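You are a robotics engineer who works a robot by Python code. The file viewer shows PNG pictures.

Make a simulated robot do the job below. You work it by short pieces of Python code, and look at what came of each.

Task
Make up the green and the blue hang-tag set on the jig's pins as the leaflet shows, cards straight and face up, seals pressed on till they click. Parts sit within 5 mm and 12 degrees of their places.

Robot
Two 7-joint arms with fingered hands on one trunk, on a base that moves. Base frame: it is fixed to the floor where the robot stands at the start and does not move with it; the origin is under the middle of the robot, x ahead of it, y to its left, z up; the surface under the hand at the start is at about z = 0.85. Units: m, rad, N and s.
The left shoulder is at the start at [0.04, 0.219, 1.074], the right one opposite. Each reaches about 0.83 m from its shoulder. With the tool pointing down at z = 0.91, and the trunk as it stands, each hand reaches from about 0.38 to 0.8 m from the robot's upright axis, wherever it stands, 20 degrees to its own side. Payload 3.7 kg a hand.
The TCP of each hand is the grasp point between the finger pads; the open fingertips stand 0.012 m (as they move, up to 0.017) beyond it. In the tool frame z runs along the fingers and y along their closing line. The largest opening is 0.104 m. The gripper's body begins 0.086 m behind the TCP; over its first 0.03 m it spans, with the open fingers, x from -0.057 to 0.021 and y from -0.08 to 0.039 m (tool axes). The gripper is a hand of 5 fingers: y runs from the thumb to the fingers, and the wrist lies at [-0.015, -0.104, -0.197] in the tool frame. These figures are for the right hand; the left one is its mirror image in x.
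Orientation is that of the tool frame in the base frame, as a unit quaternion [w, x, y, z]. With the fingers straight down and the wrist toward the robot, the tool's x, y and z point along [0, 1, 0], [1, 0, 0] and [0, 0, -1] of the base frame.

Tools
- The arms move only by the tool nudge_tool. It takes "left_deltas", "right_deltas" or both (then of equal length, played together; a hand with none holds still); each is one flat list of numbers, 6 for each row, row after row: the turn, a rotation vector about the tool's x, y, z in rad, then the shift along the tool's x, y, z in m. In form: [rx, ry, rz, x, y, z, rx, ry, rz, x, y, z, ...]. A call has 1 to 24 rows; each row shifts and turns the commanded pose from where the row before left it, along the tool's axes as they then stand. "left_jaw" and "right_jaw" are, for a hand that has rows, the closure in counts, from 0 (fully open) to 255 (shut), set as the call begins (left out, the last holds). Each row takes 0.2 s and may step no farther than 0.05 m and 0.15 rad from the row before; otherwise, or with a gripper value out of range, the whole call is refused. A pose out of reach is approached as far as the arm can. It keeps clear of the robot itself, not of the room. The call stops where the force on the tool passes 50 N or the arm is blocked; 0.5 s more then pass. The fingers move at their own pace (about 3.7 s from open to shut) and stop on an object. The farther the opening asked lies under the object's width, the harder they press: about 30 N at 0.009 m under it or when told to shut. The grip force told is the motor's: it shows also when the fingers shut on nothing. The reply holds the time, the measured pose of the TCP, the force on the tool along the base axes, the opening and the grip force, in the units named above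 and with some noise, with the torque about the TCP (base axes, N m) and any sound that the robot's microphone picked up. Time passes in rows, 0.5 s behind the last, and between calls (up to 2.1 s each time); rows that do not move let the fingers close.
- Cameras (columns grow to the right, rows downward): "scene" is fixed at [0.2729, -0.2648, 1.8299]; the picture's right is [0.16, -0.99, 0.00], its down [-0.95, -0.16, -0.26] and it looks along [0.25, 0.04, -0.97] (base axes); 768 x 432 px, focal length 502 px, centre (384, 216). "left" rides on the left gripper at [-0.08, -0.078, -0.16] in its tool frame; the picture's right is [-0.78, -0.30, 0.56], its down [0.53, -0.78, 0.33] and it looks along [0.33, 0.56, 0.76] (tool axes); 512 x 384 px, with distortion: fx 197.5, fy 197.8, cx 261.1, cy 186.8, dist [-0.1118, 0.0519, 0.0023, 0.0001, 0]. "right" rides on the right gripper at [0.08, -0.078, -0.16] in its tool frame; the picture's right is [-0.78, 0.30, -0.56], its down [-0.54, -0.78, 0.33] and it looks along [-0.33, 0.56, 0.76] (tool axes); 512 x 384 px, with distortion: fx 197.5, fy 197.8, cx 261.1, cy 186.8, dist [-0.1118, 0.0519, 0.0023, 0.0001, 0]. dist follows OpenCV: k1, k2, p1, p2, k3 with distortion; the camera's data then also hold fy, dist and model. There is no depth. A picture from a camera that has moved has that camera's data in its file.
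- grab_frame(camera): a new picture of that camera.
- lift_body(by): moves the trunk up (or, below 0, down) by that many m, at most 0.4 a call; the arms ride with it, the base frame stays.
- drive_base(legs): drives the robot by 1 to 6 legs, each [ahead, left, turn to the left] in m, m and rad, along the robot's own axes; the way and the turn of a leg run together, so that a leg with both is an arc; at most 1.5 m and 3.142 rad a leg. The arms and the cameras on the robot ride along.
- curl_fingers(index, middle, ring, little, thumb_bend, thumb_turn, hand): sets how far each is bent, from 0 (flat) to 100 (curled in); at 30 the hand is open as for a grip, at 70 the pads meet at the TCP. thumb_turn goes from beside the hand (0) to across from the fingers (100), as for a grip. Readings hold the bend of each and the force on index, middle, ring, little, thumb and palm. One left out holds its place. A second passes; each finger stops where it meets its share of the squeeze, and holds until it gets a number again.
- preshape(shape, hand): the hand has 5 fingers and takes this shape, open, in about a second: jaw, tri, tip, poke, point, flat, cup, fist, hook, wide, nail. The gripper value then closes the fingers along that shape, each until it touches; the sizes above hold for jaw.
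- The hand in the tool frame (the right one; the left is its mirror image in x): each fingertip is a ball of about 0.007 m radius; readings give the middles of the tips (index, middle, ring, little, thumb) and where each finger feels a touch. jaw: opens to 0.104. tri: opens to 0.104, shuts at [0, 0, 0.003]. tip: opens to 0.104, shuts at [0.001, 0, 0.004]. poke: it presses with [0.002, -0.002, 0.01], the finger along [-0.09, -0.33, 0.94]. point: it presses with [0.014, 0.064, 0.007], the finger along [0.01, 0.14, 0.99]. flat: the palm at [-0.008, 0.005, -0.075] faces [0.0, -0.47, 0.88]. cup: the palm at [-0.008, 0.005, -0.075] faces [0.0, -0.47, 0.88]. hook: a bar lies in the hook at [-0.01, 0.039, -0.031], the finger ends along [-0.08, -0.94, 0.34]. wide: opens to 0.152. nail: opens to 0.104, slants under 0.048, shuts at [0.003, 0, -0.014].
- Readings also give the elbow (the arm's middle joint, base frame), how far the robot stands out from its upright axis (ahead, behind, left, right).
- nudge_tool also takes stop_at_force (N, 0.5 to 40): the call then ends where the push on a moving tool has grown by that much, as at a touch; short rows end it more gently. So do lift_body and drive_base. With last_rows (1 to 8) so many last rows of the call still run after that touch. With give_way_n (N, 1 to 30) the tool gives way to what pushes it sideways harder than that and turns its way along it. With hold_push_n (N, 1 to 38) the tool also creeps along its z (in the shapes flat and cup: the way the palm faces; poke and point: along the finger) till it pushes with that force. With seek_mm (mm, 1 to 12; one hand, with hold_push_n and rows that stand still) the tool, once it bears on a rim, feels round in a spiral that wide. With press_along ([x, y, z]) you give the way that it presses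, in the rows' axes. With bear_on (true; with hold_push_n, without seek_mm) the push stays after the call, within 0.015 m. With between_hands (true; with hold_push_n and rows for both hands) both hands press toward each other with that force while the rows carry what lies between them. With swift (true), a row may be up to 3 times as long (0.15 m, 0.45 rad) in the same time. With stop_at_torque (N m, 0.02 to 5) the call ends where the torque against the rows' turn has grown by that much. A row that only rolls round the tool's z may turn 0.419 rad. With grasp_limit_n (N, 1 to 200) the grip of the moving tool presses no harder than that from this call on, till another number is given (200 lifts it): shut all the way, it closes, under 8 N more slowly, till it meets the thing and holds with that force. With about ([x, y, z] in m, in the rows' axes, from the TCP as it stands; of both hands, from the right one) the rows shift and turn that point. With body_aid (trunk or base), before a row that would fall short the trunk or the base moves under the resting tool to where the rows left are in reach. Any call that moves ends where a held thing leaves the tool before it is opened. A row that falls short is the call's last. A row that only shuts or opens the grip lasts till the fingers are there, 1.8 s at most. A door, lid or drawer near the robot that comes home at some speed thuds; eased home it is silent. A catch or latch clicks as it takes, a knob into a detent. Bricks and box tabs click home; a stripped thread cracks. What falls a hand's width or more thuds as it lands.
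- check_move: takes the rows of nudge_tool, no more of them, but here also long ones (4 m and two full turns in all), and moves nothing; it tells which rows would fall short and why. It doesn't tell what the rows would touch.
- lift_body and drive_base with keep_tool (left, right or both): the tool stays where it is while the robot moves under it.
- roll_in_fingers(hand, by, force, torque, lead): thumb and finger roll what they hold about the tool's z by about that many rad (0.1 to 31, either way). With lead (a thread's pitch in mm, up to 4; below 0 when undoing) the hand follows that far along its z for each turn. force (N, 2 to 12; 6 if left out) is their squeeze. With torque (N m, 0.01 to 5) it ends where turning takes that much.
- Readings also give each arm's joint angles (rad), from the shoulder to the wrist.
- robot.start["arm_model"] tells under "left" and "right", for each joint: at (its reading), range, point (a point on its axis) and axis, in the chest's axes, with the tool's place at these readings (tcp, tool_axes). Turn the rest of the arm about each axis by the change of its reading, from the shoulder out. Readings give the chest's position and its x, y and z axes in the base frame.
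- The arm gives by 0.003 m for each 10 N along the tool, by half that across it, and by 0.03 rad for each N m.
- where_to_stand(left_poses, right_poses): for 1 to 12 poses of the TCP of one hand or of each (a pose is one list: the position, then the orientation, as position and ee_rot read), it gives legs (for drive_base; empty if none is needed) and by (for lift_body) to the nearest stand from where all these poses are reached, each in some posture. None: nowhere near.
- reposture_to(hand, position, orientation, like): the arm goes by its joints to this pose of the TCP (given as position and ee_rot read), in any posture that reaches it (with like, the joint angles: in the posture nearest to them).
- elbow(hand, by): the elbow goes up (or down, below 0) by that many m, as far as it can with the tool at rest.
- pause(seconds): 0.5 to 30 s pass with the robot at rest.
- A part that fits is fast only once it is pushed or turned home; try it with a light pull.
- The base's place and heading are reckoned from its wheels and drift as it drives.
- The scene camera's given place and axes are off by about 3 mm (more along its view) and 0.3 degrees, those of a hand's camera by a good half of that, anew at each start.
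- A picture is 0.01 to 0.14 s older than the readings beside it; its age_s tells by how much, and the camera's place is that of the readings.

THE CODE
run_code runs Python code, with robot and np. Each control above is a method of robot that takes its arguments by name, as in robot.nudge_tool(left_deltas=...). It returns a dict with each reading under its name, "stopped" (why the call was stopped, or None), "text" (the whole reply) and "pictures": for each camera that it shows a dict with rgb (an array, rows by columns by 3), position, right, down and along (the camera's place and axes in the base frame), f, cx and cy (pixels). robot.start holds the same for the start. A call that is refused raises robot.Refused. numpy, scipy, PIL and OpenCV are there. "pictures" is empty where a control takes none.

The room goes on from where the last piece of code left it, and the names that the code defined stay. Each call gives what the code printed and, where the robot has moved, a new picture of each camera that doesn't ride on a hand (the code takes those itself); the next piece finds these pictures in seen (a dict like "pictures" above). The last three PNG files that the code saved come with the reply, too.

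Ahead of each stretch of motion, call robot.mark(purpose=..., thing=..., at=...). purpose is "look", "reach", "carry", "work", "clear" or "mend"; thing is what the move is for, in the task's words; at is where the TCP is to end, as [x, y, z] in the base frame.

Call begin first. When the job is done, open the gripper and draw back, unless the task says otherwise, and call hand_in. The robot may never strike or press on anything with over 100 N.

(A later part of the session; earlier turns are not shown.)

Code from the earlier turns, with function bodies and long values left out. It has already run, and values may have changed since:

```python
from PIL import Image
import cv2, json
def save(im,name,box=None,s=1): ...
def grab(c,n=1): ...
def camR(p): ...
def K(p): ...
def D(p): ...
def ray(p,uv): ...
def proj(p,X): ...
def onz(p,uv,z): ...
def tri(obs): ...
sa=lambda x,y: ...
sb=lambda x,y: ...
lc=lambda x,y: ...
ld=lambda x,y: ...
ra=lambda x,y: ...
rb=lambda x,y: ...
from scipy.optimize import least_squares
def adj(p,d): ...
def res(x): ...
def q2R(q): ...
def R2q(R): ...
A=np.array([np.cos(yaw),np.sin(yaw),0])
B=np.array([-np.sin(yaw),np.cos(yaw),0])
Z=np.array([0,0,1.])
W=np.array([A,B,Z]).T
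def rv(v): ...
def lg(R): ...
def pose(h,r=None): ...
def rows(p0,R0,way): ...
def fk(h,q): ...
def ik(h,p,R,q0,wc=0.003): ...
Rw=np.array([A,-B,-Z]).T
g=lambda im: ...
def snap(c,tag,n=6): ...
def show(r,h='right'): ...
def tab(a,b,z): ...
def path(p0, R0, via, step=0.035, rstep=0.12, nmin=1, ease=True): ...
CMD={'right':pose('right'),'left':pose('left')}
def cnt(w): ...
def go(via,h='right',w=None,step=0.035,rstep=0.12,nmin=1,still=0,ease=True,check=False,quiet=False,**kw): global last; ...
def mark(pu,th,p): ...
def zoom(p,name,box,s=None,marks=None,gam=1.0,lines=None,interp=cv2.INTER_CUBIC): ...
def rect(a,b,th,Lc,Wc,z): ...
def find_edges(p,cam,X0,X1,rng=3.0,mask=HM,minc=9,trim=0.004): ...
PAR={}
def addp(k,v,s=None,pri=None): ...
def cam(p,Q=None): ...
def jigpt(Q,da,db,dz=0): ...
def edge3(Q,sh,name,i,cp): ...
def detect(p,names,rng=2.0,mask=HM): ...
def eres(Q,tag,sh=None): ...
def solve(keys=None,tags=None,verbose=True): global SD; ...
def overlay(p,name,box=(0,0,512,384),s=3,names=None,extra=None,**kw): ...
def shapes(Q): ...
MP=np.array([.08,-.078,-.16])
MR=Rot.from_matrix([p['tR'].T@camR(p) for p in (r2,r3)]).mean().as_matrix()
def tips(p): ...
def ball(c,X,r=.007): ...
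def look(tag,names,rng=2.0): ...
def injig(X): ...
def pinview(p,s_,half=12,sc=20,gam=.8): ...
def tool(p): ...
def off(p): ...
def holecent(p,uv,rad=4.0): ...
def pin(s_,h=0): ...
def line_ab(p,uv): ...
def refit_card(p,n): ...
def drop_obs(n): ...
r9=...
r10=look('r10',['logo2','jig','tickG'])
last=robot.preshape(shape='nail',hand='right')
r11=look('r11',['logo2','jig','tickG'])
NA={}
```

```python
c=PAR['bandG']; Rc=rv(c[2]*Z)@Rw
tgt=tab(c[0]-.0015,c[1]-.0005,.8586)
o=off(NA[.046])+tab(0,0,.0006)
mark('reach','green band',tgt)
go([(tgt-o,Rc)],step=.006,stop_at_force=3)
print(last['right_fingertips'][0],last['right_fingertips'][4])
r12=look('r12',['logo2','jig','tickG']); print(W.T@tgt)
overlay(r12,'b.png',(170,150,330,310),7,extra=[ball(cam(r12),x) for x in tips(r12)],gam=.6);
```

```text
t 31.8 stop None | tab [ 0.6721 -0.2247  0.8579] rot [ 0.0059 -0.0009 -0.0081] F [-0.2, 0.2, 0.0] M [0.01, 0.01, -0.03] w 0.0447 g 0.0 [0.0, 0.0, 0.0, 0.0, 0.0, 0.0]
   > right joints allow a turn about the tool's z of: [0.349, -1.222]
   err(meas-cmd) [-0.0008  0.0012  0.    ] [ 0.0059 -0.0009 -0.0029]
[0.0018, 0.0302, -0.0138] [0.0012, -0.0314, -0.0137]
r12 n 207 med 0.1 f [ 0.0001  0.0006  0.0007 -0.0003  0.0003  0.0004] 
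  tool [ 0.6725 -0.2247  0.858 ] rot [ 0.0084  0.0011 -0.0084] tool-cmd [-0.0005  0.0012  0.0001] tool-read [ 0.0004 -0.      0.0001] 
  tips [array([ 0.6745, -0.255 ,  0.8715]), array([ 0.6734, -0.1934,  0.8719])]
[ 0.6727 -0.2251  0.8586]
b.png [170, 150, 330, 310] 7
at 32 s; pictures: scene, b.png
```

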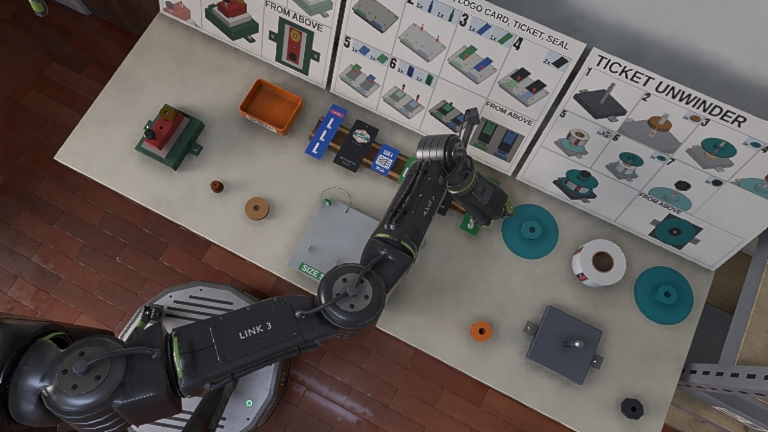

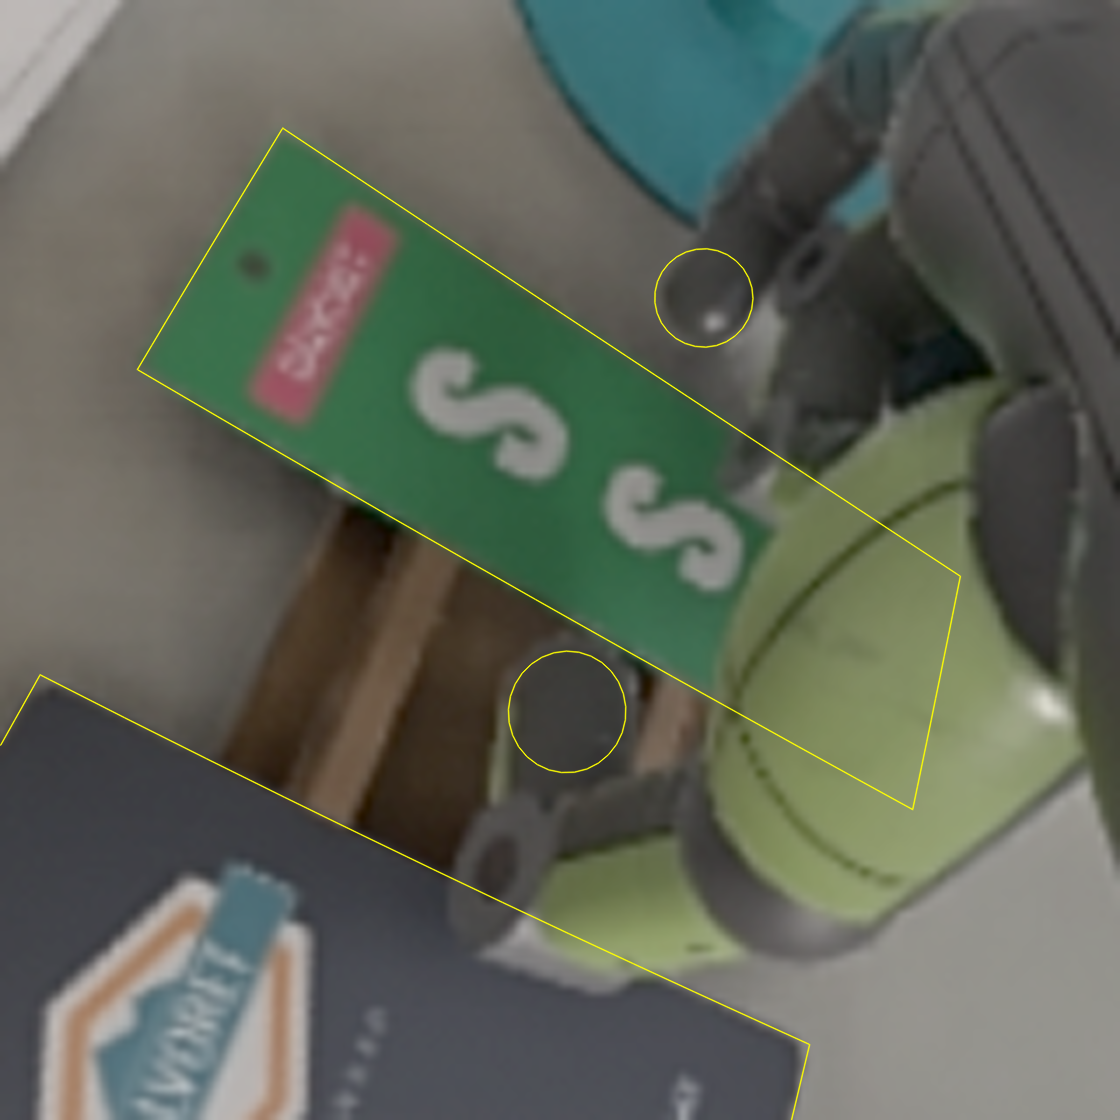

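```python
go([],w=0,still=5,grasp_limit_n=3)
print(last['right_fingertips'][0],last['right_fingertips'][4])
r13=look('r13',['logo2','jig','tickG'])
overlay(r13,'b.png',(170,150,330,310),7,extra=[ball(cam(r13),x) for x in tips(r13)],gam=.6);
```

```text
t 35.9 stop None | tab [ 0.6721 -0.2246  0.8581] rot [ 0.0059 -0.0009 -0.0081] F [-0.2, 0.3, -0.1] M [0.03, -0.03, -0.02] w 0.0 g 2.9 [0.0, 0.0, 0.0, 0.0, 0.0, 0.0]
   > right_mean force: [0.09, -0.03, 0.08]
   > right joints allow a turn about the tool's z of: [0.349, -1.222]
   err(meas-cmd) [-0.0009  0.0013  0.0002] [ 0.0059 -0.0009 -0.0029]
[0.0042, 0.0038, -0.014] [0.0024, -0.008, -0.0144]
r13 n 200 med 0.09 f [ 0.0001  0.0006  0.0007 -0.0004  0.0004  0.0005] 
  tool [ 0.6724 -0.2246  0.8582] rot [ 0.0079  0.0011 -0.0083] tool-cmd [-0.0005  0.0012  0.0003] tool-read [ 0.0004 -0.      0.0001] 
  tips [array([ 0.6767, -0.2285,  0.8722]), array([ 0.6748, -0.2167,  0.8727])]
b.png [170, 150, 330, 310] 7
at 36 s; pictures: scene, b.png
```

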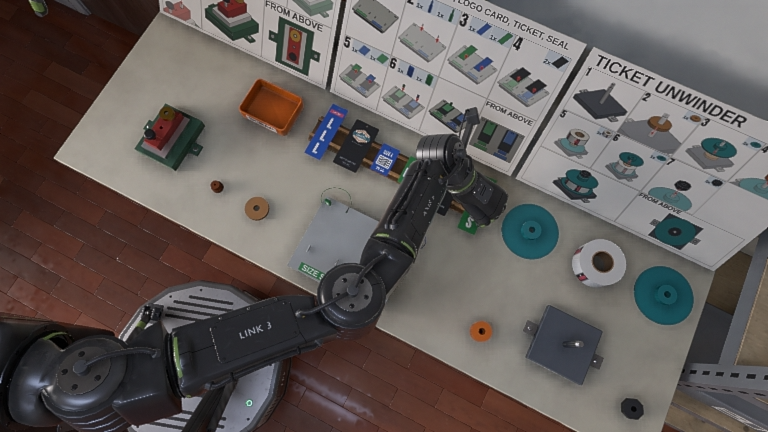

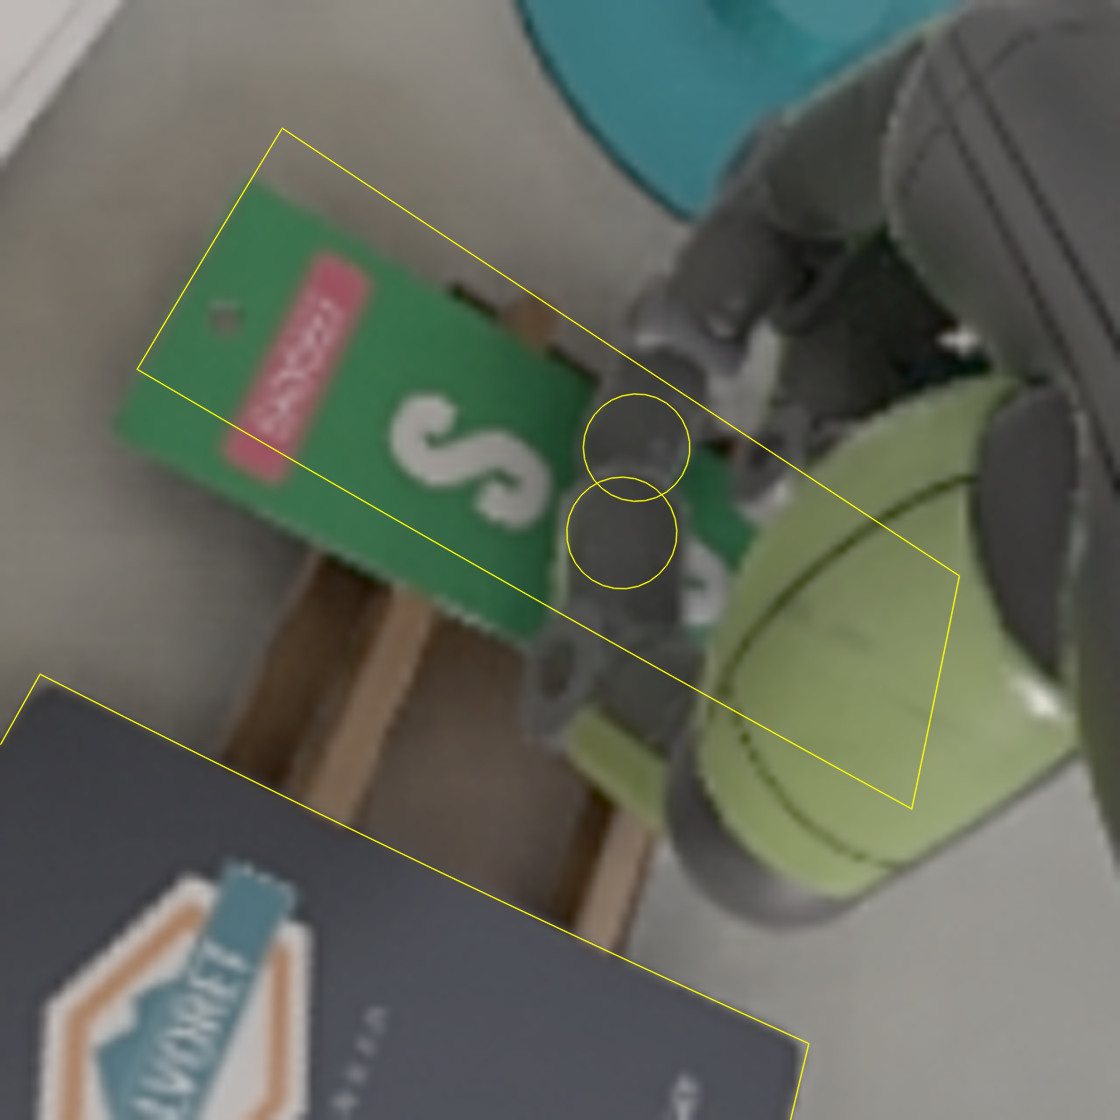

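```python
PAR['bandG'][1]+=.0085; refit_card(r13,'bandG'); refit_card(r13,'bandG')
c=PAR['bandG']; Rc=rv(c[2]*Z)@Rw
tgt=tab(c[0]-.0015,c[1]-.0007,.8551)
o=off(r13)
mark('mend','green band',tgt)
go([(CMD['right'][0]+.003*Z+.002*B,Rc),(tgt-o+.006*Z,Rc)],w=.046,nmin=4,still=5,grasp_limit_n=200)
print(last['right_fingertips'][0],last['right_fingertips'][4])
r14=look('r14',['logo2','jig','tickG']); refit_card(r14,'bandG')
overlay(r14,'b.png',(170,150,330,310),7,extra=[ball(cam(r14),x) for x in tips(r14)],gam=.6);
```

```text
bandG [ 0.674  -0.2183  0.0333]
bandG [ 0.674  -0.2183  0.0336]
t 37.8 stop None | tab [ 0.6726 -0.219   0.862 ] rot [-0.002   0.0003 -0.0302] F [0.4, -0.8, 0.1] M [0.0, 0.01, -0.02] w 0.046 g 0.2 [0.1, 0.0, 0.0, 0.0, 0.0, 0.0]
   > right_mean force: [0.07, 0.39, 0.09]
   > right joints allow a turn about the tool's z of: [0.349, -1.222]
   err(meas-cmd) [-0.0004  0.0013  0.0012] [-0.002   0.0003  0.0034]
[0.0012, 0.0304, -0.0135] [0.0017, -0.0307, -0.0146]
r14 n 195 med 0.08 f [-0.0001  0.0008 -0.     -0.     -0.0004 -0.0007] 
  tool [ 0.6729 -0.2195  0.8619] rot [-0.0016  0.0017 -0.0304] tool-cmd [-0.0001  0.0007  0.0011] tool-read [ 0.0003 -0.0005 -0.0001] 
  tips [array([ 0.675 , -0.2498,  0.8754]), array([ 0.6736, -0.1887,  0.8764])]
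bandG [ 0.6739 -0.2187  0.0421]
b.png [170, 150, 330, 310] 7
at 38 s; pictures: scene, b.png
```

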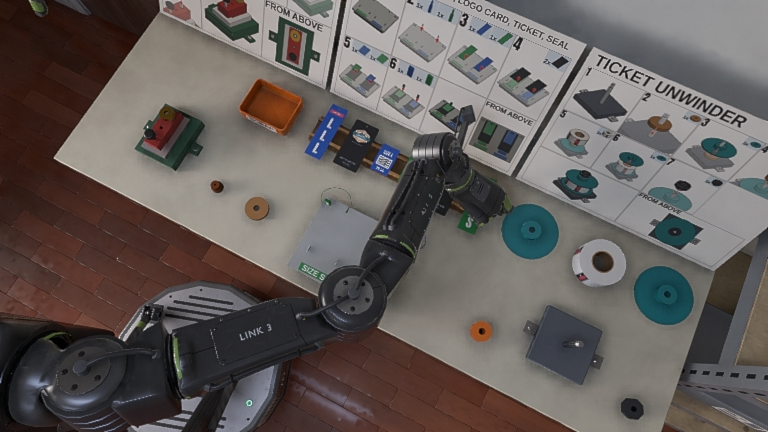

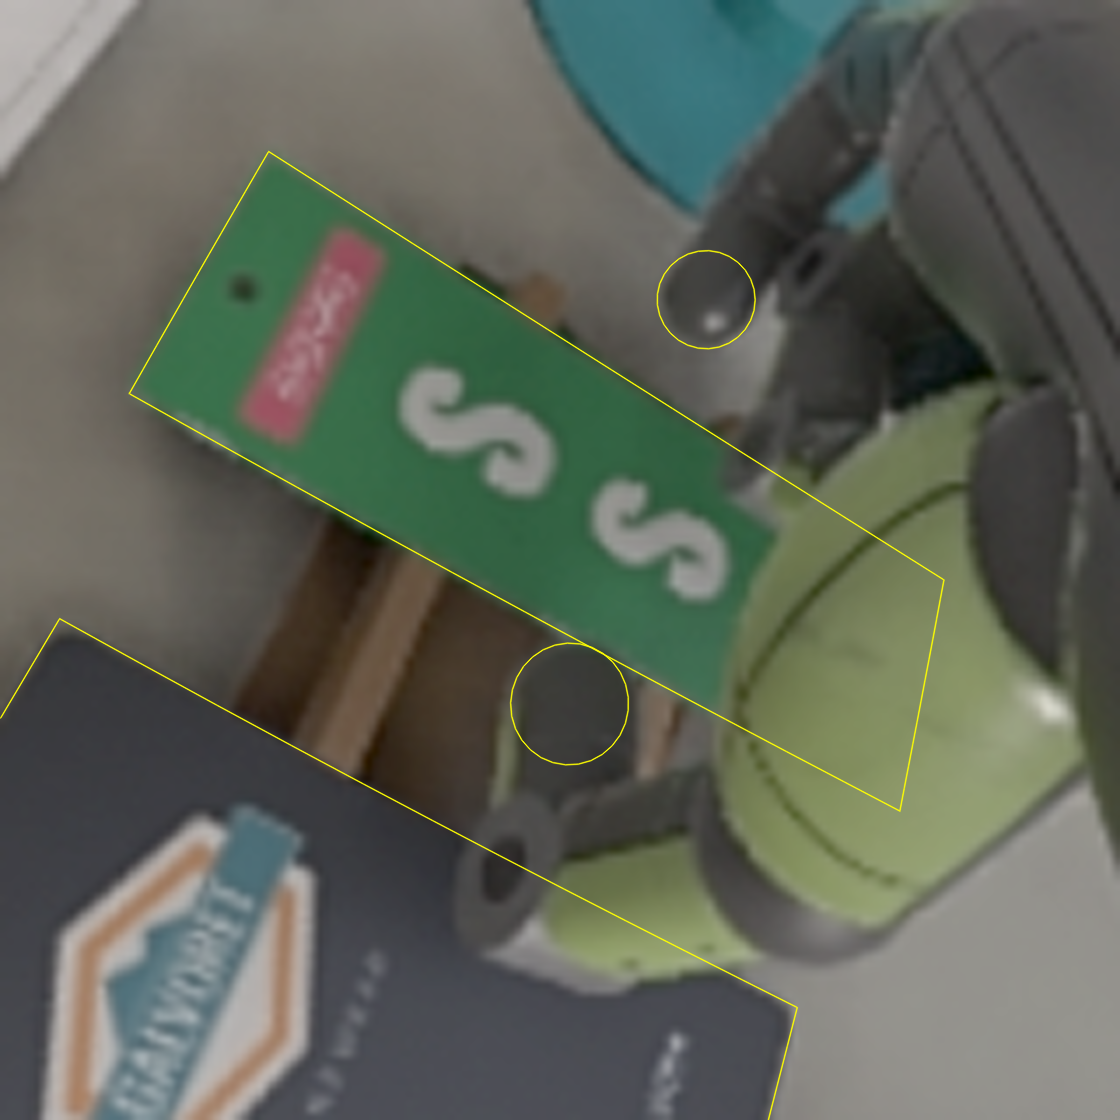

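```python
c=PAR['bandG']; Rc=rv(c[2]*Z)@Rw
tgt=tab(c[0]-.0015,c[1]-.0007,.8551)
o=off(r14)
go([(tgt-o,Rc)],step=.004,stop_at_force=3)
r15=look('r15',['logo2','jig','tickG']); print(W.T@tgt)
if abs(tool(r15)[0][2]-tgt[2])<.0008 and not last['stopped']:
    go([],w=.026,still=5,grasp_limit_n=3)
    print(last['right_fingertips'][0],last['right_fingertips'][4])
    r16=look('r16',['logo2','jig','tickG'])
    overlay(r16,'b.png',(170,150,330,310),7,extra=[ball(cam(r16),x) for x in tips(r16)],gam=.6);
```

```text
t 38.8 stop None | tab [ 0.6729 -0.2202  0.8555] rot [-0.0023 -0.0017 -0.0404] F [0.6, 1.6, 0.8] M [-0.03, -0.01, 0.0] w 0.046 g 0.1 [0.0, 0.1, 0.0, 0.0, 0.0, 0.0]
   > right joints allow a turn about the tool's z of: [0.349, -1.222]
   err(meas-cmd) [ 0.0004 -0.0001  0.0015] [-0.0022 -0.0017  0.0017]
r15 n 193 med 0.09 f [-0.0003 -0.0002  0.0008  0.0004 -0.      0.0004] 
  tool [ 0.6733 -0.2191  0.855 ] rot [ 0.0001  0.0003 -0.0391] tool-cmd [0.0008 0.0011 0.0009] tool-read [ 0.0004  0.0012 -0.0005] 
  tips [array([ 0.6757, -0.2494,  0.8685]), array([ 0.6738, -0.1883,  0.8696])]
[ 0.6724 -0.2194  0.8551]
t 40.5 stop None | tab [ 0.6731 -0.2192  0.8562] rot [-0.0023 -0.0017 -0.0404] F [0.4, 0.5, 1.9] M [0.0, -0.01, 0.01] w 0.0309 g 2.9 [4.0, 0.0, 0.0, 0.0, 4.5, 0.1]
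   > right_mean force: [-0.09, 0.27, 1.07]
   > right_touch: [[0.001, 0.0169, -0.0092], -, -, -, [0.0031, -0.0205, -0.0088]]
   > right joints allow a turn about the tool's z of: [0.349, -1.222]
   err(meas-cmd) [0.0006 0.0009 0.0022] [-0.0022 -0.0017  0.0017]
[0.0026, 0.0215, -0.0139] [0.0019, -0.0256, -0.0149]
r16 n 198 med 0.09 f [ 0.0003  0.0012  0.0001 -0.0012  0.0006  0.001 ] 
  tool [ 0.6734 -0.2184  0.8557] rot [-0.0001  0.0006 -0.0408] tool-cmd [0.0009 0.0017 0.0017] tool-read [ 0.0003  0.0008 -0.0005] 
  tips [array([ 0.6769, -0.2398,  0.8696]), array([ 0.6742, -0.1928,  0.8706])]
b.png [170, 150, 330, 310] 7
at 41 s; pictures: scene, b.png
```

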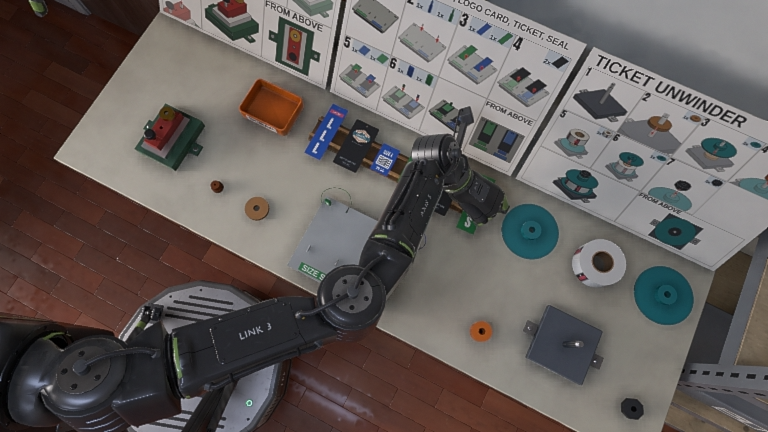

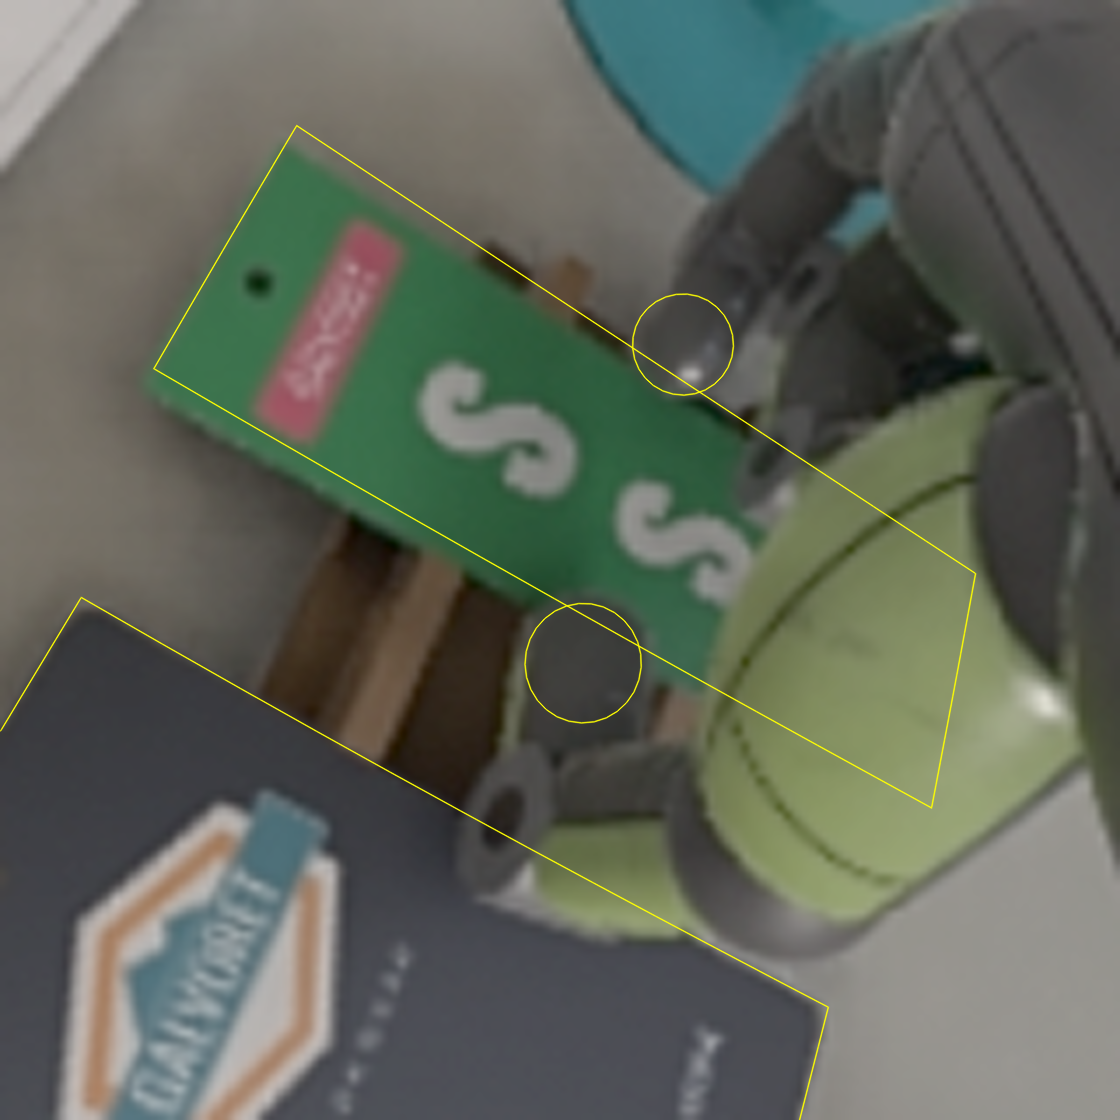

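```python
mark('carry','green band',pin(1,.012)-.055*A)
go([(CMD['right'][0]+.010*Z,CMD['right'][1])],step=.005)
print(last['right_fingertips'][0],last['right_fingertips'][4])
r17=look('r17',['logo2','jig','tickG'])
Image.fromarray(np.hstack([zoom(p,None,(180,160,290,290),7,gam=.7) for p in (r16,r17)])).save('a.png')
```

```text
t 41.4 stop None | tab [ 0.6721 -0.2202  0.8623] rot [-0.0023 -0.0017 -0.0404] F [0.4, -0.4, -0.3] M [0.01, 0.01, 0.01] w 0.0305 g 3.1 [4.3, 0.0, 0.0, 0.0, 3.8, 0.0]
   > right_touch: [[-0.0003, 0.0168, -0.0093], -, -, -, [0.0035, -0.0198, -0.0086]]
   > right joints allow a turn about the tool's z of: [0.349, -1.222]
   err(meas-cmd) [-0.0004 -0.0001 -0.0017] [-0.0022 -0.0017  0.0017]
[0.0026, 0.0215, -0.0139] [0.0019, -0.0256, -0.0149]
r17 n 209 med 0.09 f [ 0.0006 -0.0006  0.001   0.0006  0.0005  0.0003] 
  tool [ 0.6737 -0.2192  0.8643] rot [-0.001  -0.0002 -0.04  ] tool-cmd [0.0012 0.0009 0.0002] tool-read [0.0015 0.001  0.002 ] 
  tips [array([ 0.6771, -0.2405,  0.8782]), array([ 0.6745, -0.1935,  0.8792])]
at 41 s; pictures: scene, a.png
```

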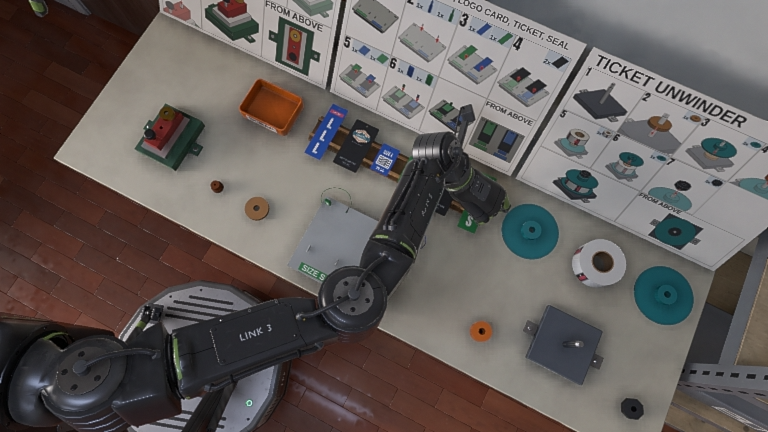

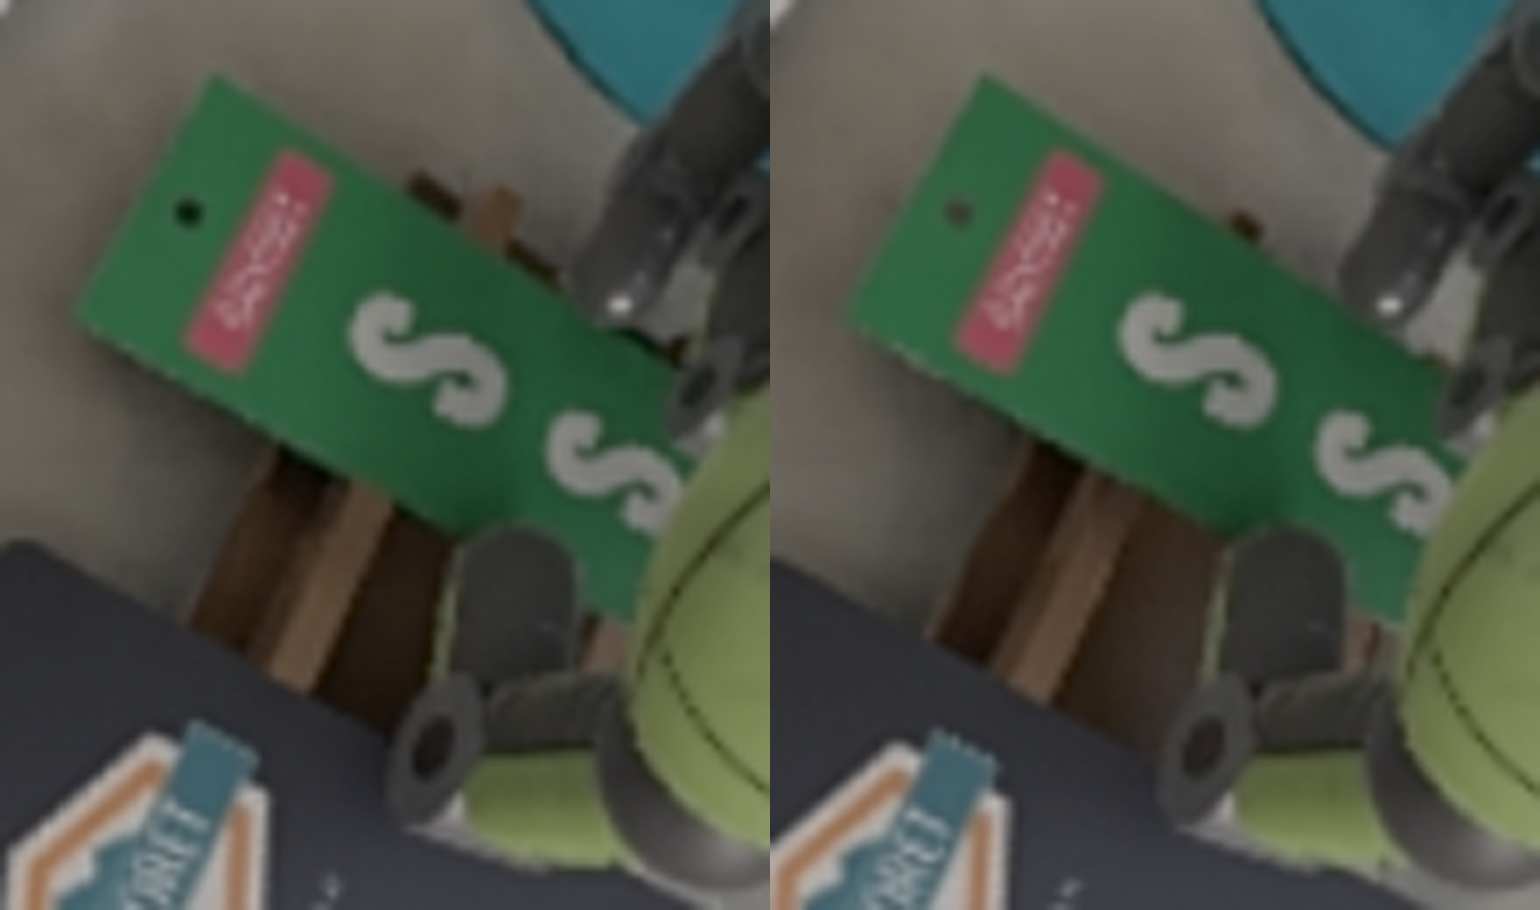

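```python
def camtool():
    m=PAR['m_right']; MRc=MR@rv(m[3:]); c_=dict(cam(r17)); c_['position']=MP+MR@m[:3]; c_['right'],c_['down'],c_['along']=MRc.T; return c_
Rflip=np.diag([1.,-1,-1])
def held_corners(x,ty):
    Lc,Wc=PAR['dim%d'%ty]; R=rv(x[3:])@Rflip
    return [x[:3]+R@np.array(v) for v in ([Lc/2,Wc/2,0],[Lc/2,-Wc/2,0],[-Lc/2,-Wc/2,0],[-Lc/2,Wc/2,0],[Lc/2-.0058,0,-.0002])]
def handmask(p):
    M=np.zeros((384,512),np.uint8); ct=camtool(); ft=np.array(p['last']['right_fingertips'])
    cv2.fillPoly(M,[np.array([(263,185),(275,160),(306,144),(335,145),(430,220),(512,226),(512,384),(376,384),(360,326),(333,300),(318,275),(288,292),(250,297),(232,288),(231,262),(266,250),(275,228),(270,216),(272,205)],np.int32)],1)
    for f,j in ((ft[0],(282,180)),(ft[4],(245,268))):
        u=proj(ct,f)[0]; cv2.line(M,(int(u[0]),int(u[1])),j,1,27)
    return M
def fit_held(p,ty,x0,zpri=-.0097,sz=.0006):
    ct=camtool(); x=np.array(x0,float); M=handmask(p)
    for rng in (5,2.5,1.5):
        cs=held_corners(x,ty); E=[]
        for i in (0,1,3,2):
            e=find_edges(p,ct,cs[i],cs[(i+1)%4],rng,M,minc=5)
            if len(e)>2: E.append((i,e))
        hu=holecent(p,proj(ct,cs[4])[0],3.6) if rng<5 else None
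        def f(x,raw=False):
            cs=held_corners(x,ty); out=[]
            for i,e in E:
                X=cs[i]+e[:,:1]*(cs[(i+1)%4]-cs[i])+(np.array([0,0,.0005]) if i in(0,3) else 0)
                out.append(((proj(ct,X)-e[:,1:3])*e[:,3:5]).sum(1))
            r=np.concatenate(out)
            if raw: return r
            r=np.sign(r)*np.sqrt(np.log1p((r/(.3*rng))**2))*.3*rng/.3
            return np.r_[r,(x[2]-zpri)/sz,x[3]/.03,x[4]/.05,(proj(ct,cs[4])[0]-hu)/.15 if hu is not None else []]
        s=least_squares(f,x,x_scale=[.001]*3+[.02]*3); x=s.x
    h=held_corners(x,ty)[4]
    print('held',x,'sd',np.sqrt(np.diag(np.linalg.inv(s.jac.T@s.jac))),'res',np.round(np.median(np.abs(f(x,True))),2),'hole',h,'dpx',proj(ct,h)[0]-hu)
    p['held']=x;p['hu']=hu
    return x
def cardmask(p,x,ty):
    M=handmask(p); u=proj(camtool(),held_corners(x,ty)[:4]).astype(np.int32)
    cv2.fillPoly(M,[u],1); cv2.polylines(M,[u],True,1,11); return M
def look(tag,names,rng=2.0,held=None):
    p=snap('right',tag); p['cmd']=CMD['right']
    M=handmask(p) if held is None else cardmask(p,*held)
    for r_ in (rng,1.5):
        detect(p,names,r_,M); solve(['f_'+tag],[tag],verbose=False)
    t,R=tool(p); e=eres(PAR,tag)
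    print(tag,'n',len(e),'med',np.round(np.median(np.abs(e)),2),'f',PAR['f_'+tag],'\n  tool',W.T@t,'rot',lg(Rw.T@R),'tool-cmd',W.T@(t-CMD['right'][0]),'tool-read',W.T@(t-p['tp']),'\n  tips',[W.T@x for x in tips(p)])
    return p
xh=fit_held(r16,0,[0,-.002,-.0097,0,0,0]); t,R=tool(r16); print('rack pose in tool z',(R.T@(tab(*PAR['bandG'][:2],PAR['zc'][0])-t)),R.T@Z)
xh=fit_held(r17,0,xh)
def place_pose(x,ty,Xh,pitch=0):
    # tool pose that puts the hole at Xh with the card straight on the jig
    Rt=rv((PAR['jig'][2]+x[5])*Z)@Rw; Rt=rv(pitch*B)@Rt
    return Xh-Rt@held_corners(x,ty)[4],Rt
pp,Rp=place_pose(xh,0,pin(1,.018)-.010*A)
p_=CMD['right'][0]
via=[(p_+tab(-.012,.012,.035),CMD['right'][1]),(tab(.60,-.14,.922),Rw),(pp+tab(.012,-.02,.018),Rp),(pp,Rp)]
go(via,check=True,step=.03)
```

```text
held [ 0.0005 -0.0019 -0.0097  0.001  -0.0124 -0.0033] sd [0.0001 0.0003 0.0006 0.0096 0.011  0.0048] res 0.12 hole [ 0.0567 -0.0021 -0.0088] dpx [-0.0371  0.0996]
rack pose in tool z [ 0.0005  0.0002 -0.0101] [ 0.0006  0.0001 -1.    ]
held [ 0.0006 -0.0021 -0.0097  0.0059  0.0021 -0.0069] sd [0.0001 0.0003 0.0006 0.0094 0.0107 0.0047] res 0.11 hole [ 0.0567 -0.0025 -0.0096] dpx [-0.0048  0.2217]
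15 every row is in reach
right fingertips at the last pose, as now bent (base frame): [[0.444, -0.16, 0.903], [0.441, -0.133, 0.942], [0.427, -0.126, 0.949], [0.417, -0.121, 0.955], [0.458, -0.117, 0.904]]
at 41 s; pictures: scene
```

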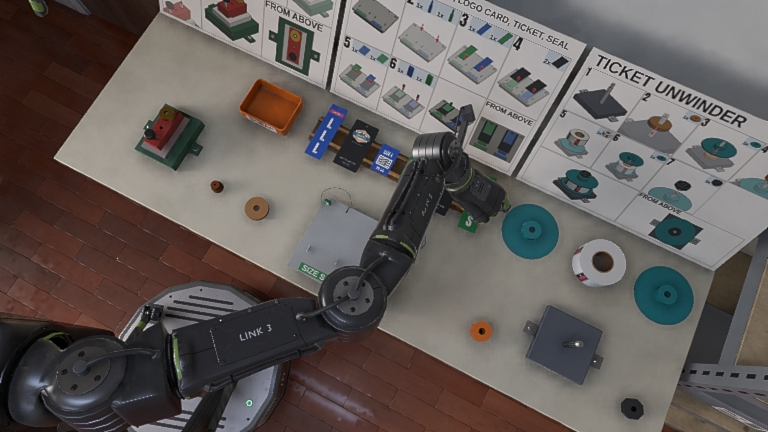

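```python
go(via,step=.03); print(last['right_joint angles'])
JG=['jig','labS','labL']
def rel(p,ty,s_):
    t,R=tool(p); h=t+R@held_corners(p['held'],ty)[4]; d=W.T@(h-pin(s_))
    Rcard=R@rv(p['held'][3:])@Rflip
    print('hole-pin',d,'card rot',lg(W.T@Rcard)); return d
def pinzoom(p,s_,name,half=30,sc=14,gam=.7):
    c_=cam(p); u=proj(c_,[pin(s_,h) for h in (0,.005,.010,.015)]); m=u[1].astype(int); bx=[m[0]-half,m[1]-half,m[0]+half,m[1]+half]
    Image.fromarray(np.hstack([zoom(p,None,bx,sc,gam=gam),zoom(p,None,bx,sc,marks=u,gam=gam)])).save(name); print(name,bx,sc,u)
g1=look('g1',JG+['tickG','tickB','logo2','logo1'],held=(xh,0)); xh=fit_held(g1,0,xh); rel(g1,0,1)
overlay(g1,'a.png'); pinzoom(g1,1,'b.png')
```

```text
t 45.4 stop None | tab [0.4686 0.0017 0.8886] rot [-0.0043 -0.0014  0.0123] F [-0.4, -0.2, 0.1] M [0.01, 0.01, 0.01] w 0.0305 g 3.0 [4.9, 0.0, 0.0, 0.0, 3.7, 0.0]
   > right_touch: [[-0.0001, 0.0165, -0.0082], -, -, -, [0.0047, -0.0205, -0.0096]]
   > right joints allow a turn about the tool's z of: [0.349, -2.094]
   err(meas-cmd) [-0.0021 -0.0002 -0.0006] [-0.0043 -0.0013  0.0023]
[1.052, 1.292, -1.374, 2.142, 1.031, -1.995, 2.719]
g1 n 531 med 0.12 f [-0.0004  0.0009 -0.0003 -0.0005 -0.0002 -0.0001] 
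  tool [0.4703 0.0026 0.8889] rot [-0.0016 -0.001   0.0111] tool-cmd [-0.0004  0.0008 -0.0003] tool-read [0.0017 0.0009 0.0003] 
  tips [array([ 0.4727, -0.0189,  0.9028]), array([0.4725, 0.0282, 0.9038])]
held [ 0.0006 -0.0018 -0.0095  0.0297 -0.0051 -0.0079] sd [0.0001 0.0003 0.0006 0.0089 0.0106 0.0049] res 0.1 hole [ 0.0567 -0.0023 -0.009 ] dpx [ 0.0917 -0.0413]
hole-pin [-0.0104  0.0005  0.017 ] card rot [ 0.0282  0.006  -0.0031]
a.png [0, 0, 512, 384] 3
b.png [np.int64(162), np.int64(158), np.int64(222), np.int64(218)] 14 [[190.5826 190.17  ]
 [192.1713 188.3332]
 [193.8365 186.4106]
 [195.5838 184.396 ]]
at 45 s; pictures: scene, a.png, b.png
```

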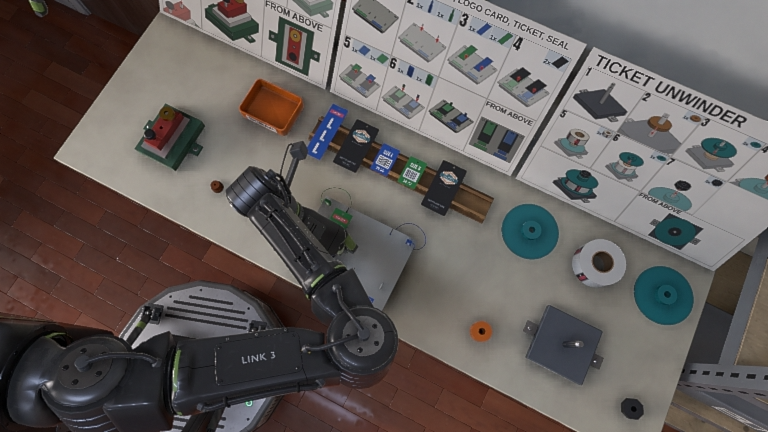

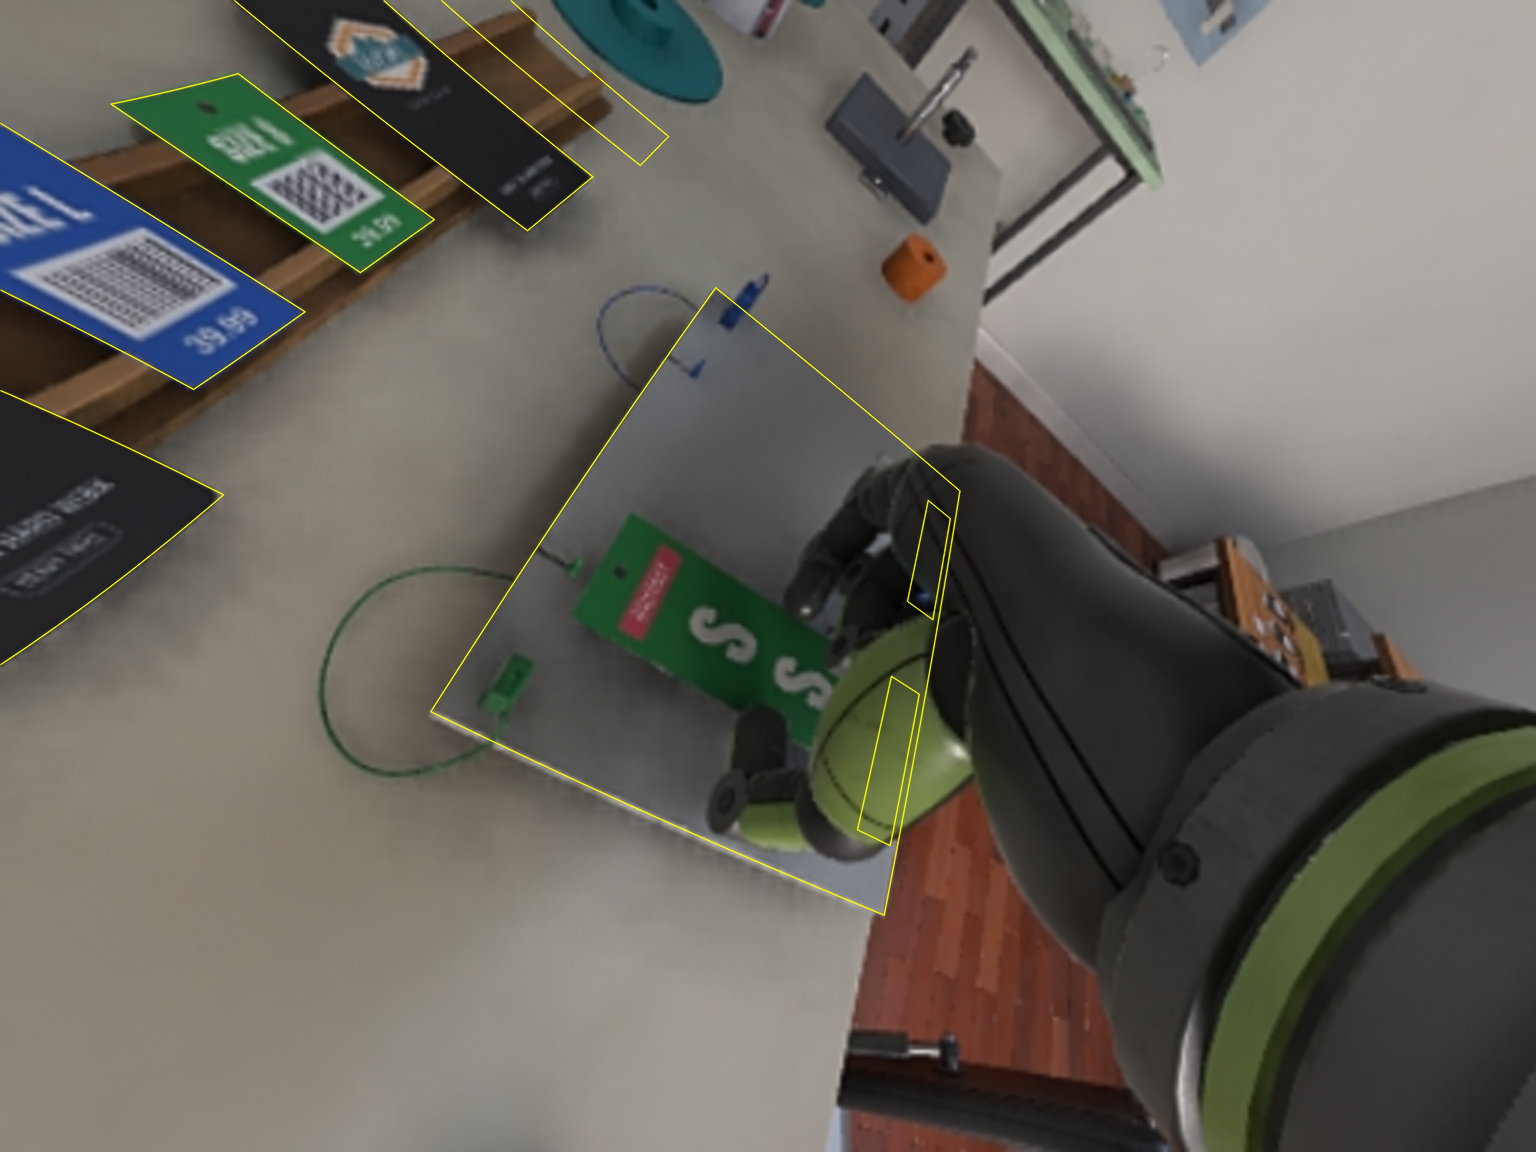

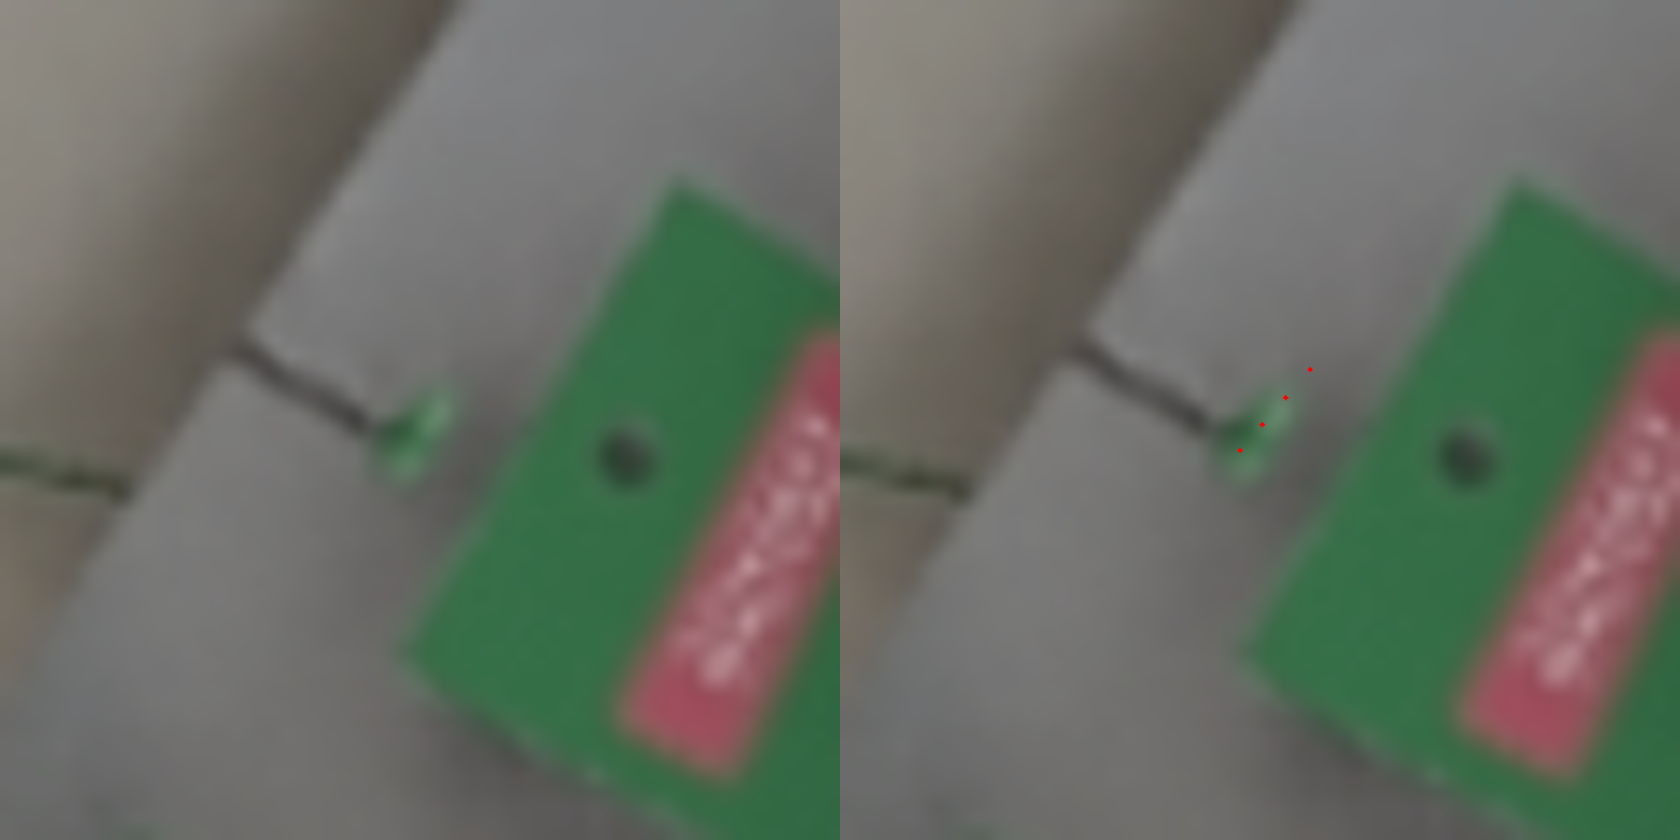

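```python
ENV=JG+['tickG','tickB','logo2','logo1']
def step_to(p,ty,s_,h,tag,nmin=2,fn='b.png',**kw):
    global xh
    d=rel(p,ty,s_); dv=np.array([0,0,h])-d
    via=[(CMD['right'][0]+W@dv,CMD['right'][1])]
    if np.hypot(*dv[:2])>.003: via=[(CMD['right'][0]+W@(dv*[.95,.95,.3]),CMD['right'][1])]+via
    go(via,step=.006,nmin=nmin,**kw)
    q=look(tag,ENV,held=(xh,ty)); xh=fit_held(q,ty,xh); rel(q,ty,s_); pinzoom(q,s_,fn); return q
g2=step_to(g1,0,1,.0125,'g2',nmin=3)
```

```text
hole-pin [-0.0104  0.0005  0.017 ] card rot [ 0.0282  0.006  -0.0031]
t 46.3 stop None | tab [0.479  0.0029 0.8841] rot [-0.0043 -0.0014  0.0123] F [-0.6, 1.4, -0.3] M [0.0, -0.01, 0.0] w 0.0305 g 2.5 [4.8, 0.0, 0.0, 0.0, 3.7, 0.1]
   > right_touch: [[-0.0001, 0.0173, -0.0083], -, -, -, [0.0036, -0.0202, -0.0084]]
   > right joints allow a turn about the tool's z of: [0.349, -1.92]
   err(meas-cmd) [-0.0022  0.0015 -0.0005] [-0.0043 -0.0013  0.0023]
g2 n 506 med 0.12 f [ 0.0003 -0.0002  0.0001 -0.0013  0.0013  0.0009] 
  tool [0.4808 0.0029 0.8836] rot [-0.0025 -0.0009  0.0101] tool-cmd [-0.0004  0.0016 -0.001 ] tool-read [ 0.0018  0.0001 -0.0005] 
  tips [array([ 0.4832, -0.0186,  0.8976]), array([0.483 , 0.0285, 0.8985])]
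held [ 0.0006 -0.002  -0.0096  0.0245 -0.0056 -0.0051] sd [0.0001 0.0003 0.0006 0.009  0.0104 0.0047] res 0.1 hole [ 0.0567 -0.0023 -0.0091] dpx [-0.0827  0.0847]
hole-pin [0.     0.0009 0.0119] card rot [ 0.0221  0.0063 -0.005 ]
b.png [np.int64(174), np.int64(162), np.int64(234), np.int64(222)] 14 [[202.8076 194.1044]
 [204.6921 192.3434]
 [206.6671 190.4998]
 [208.7392 188.5676]]
at 46 s; pictures: scene, b.png
```

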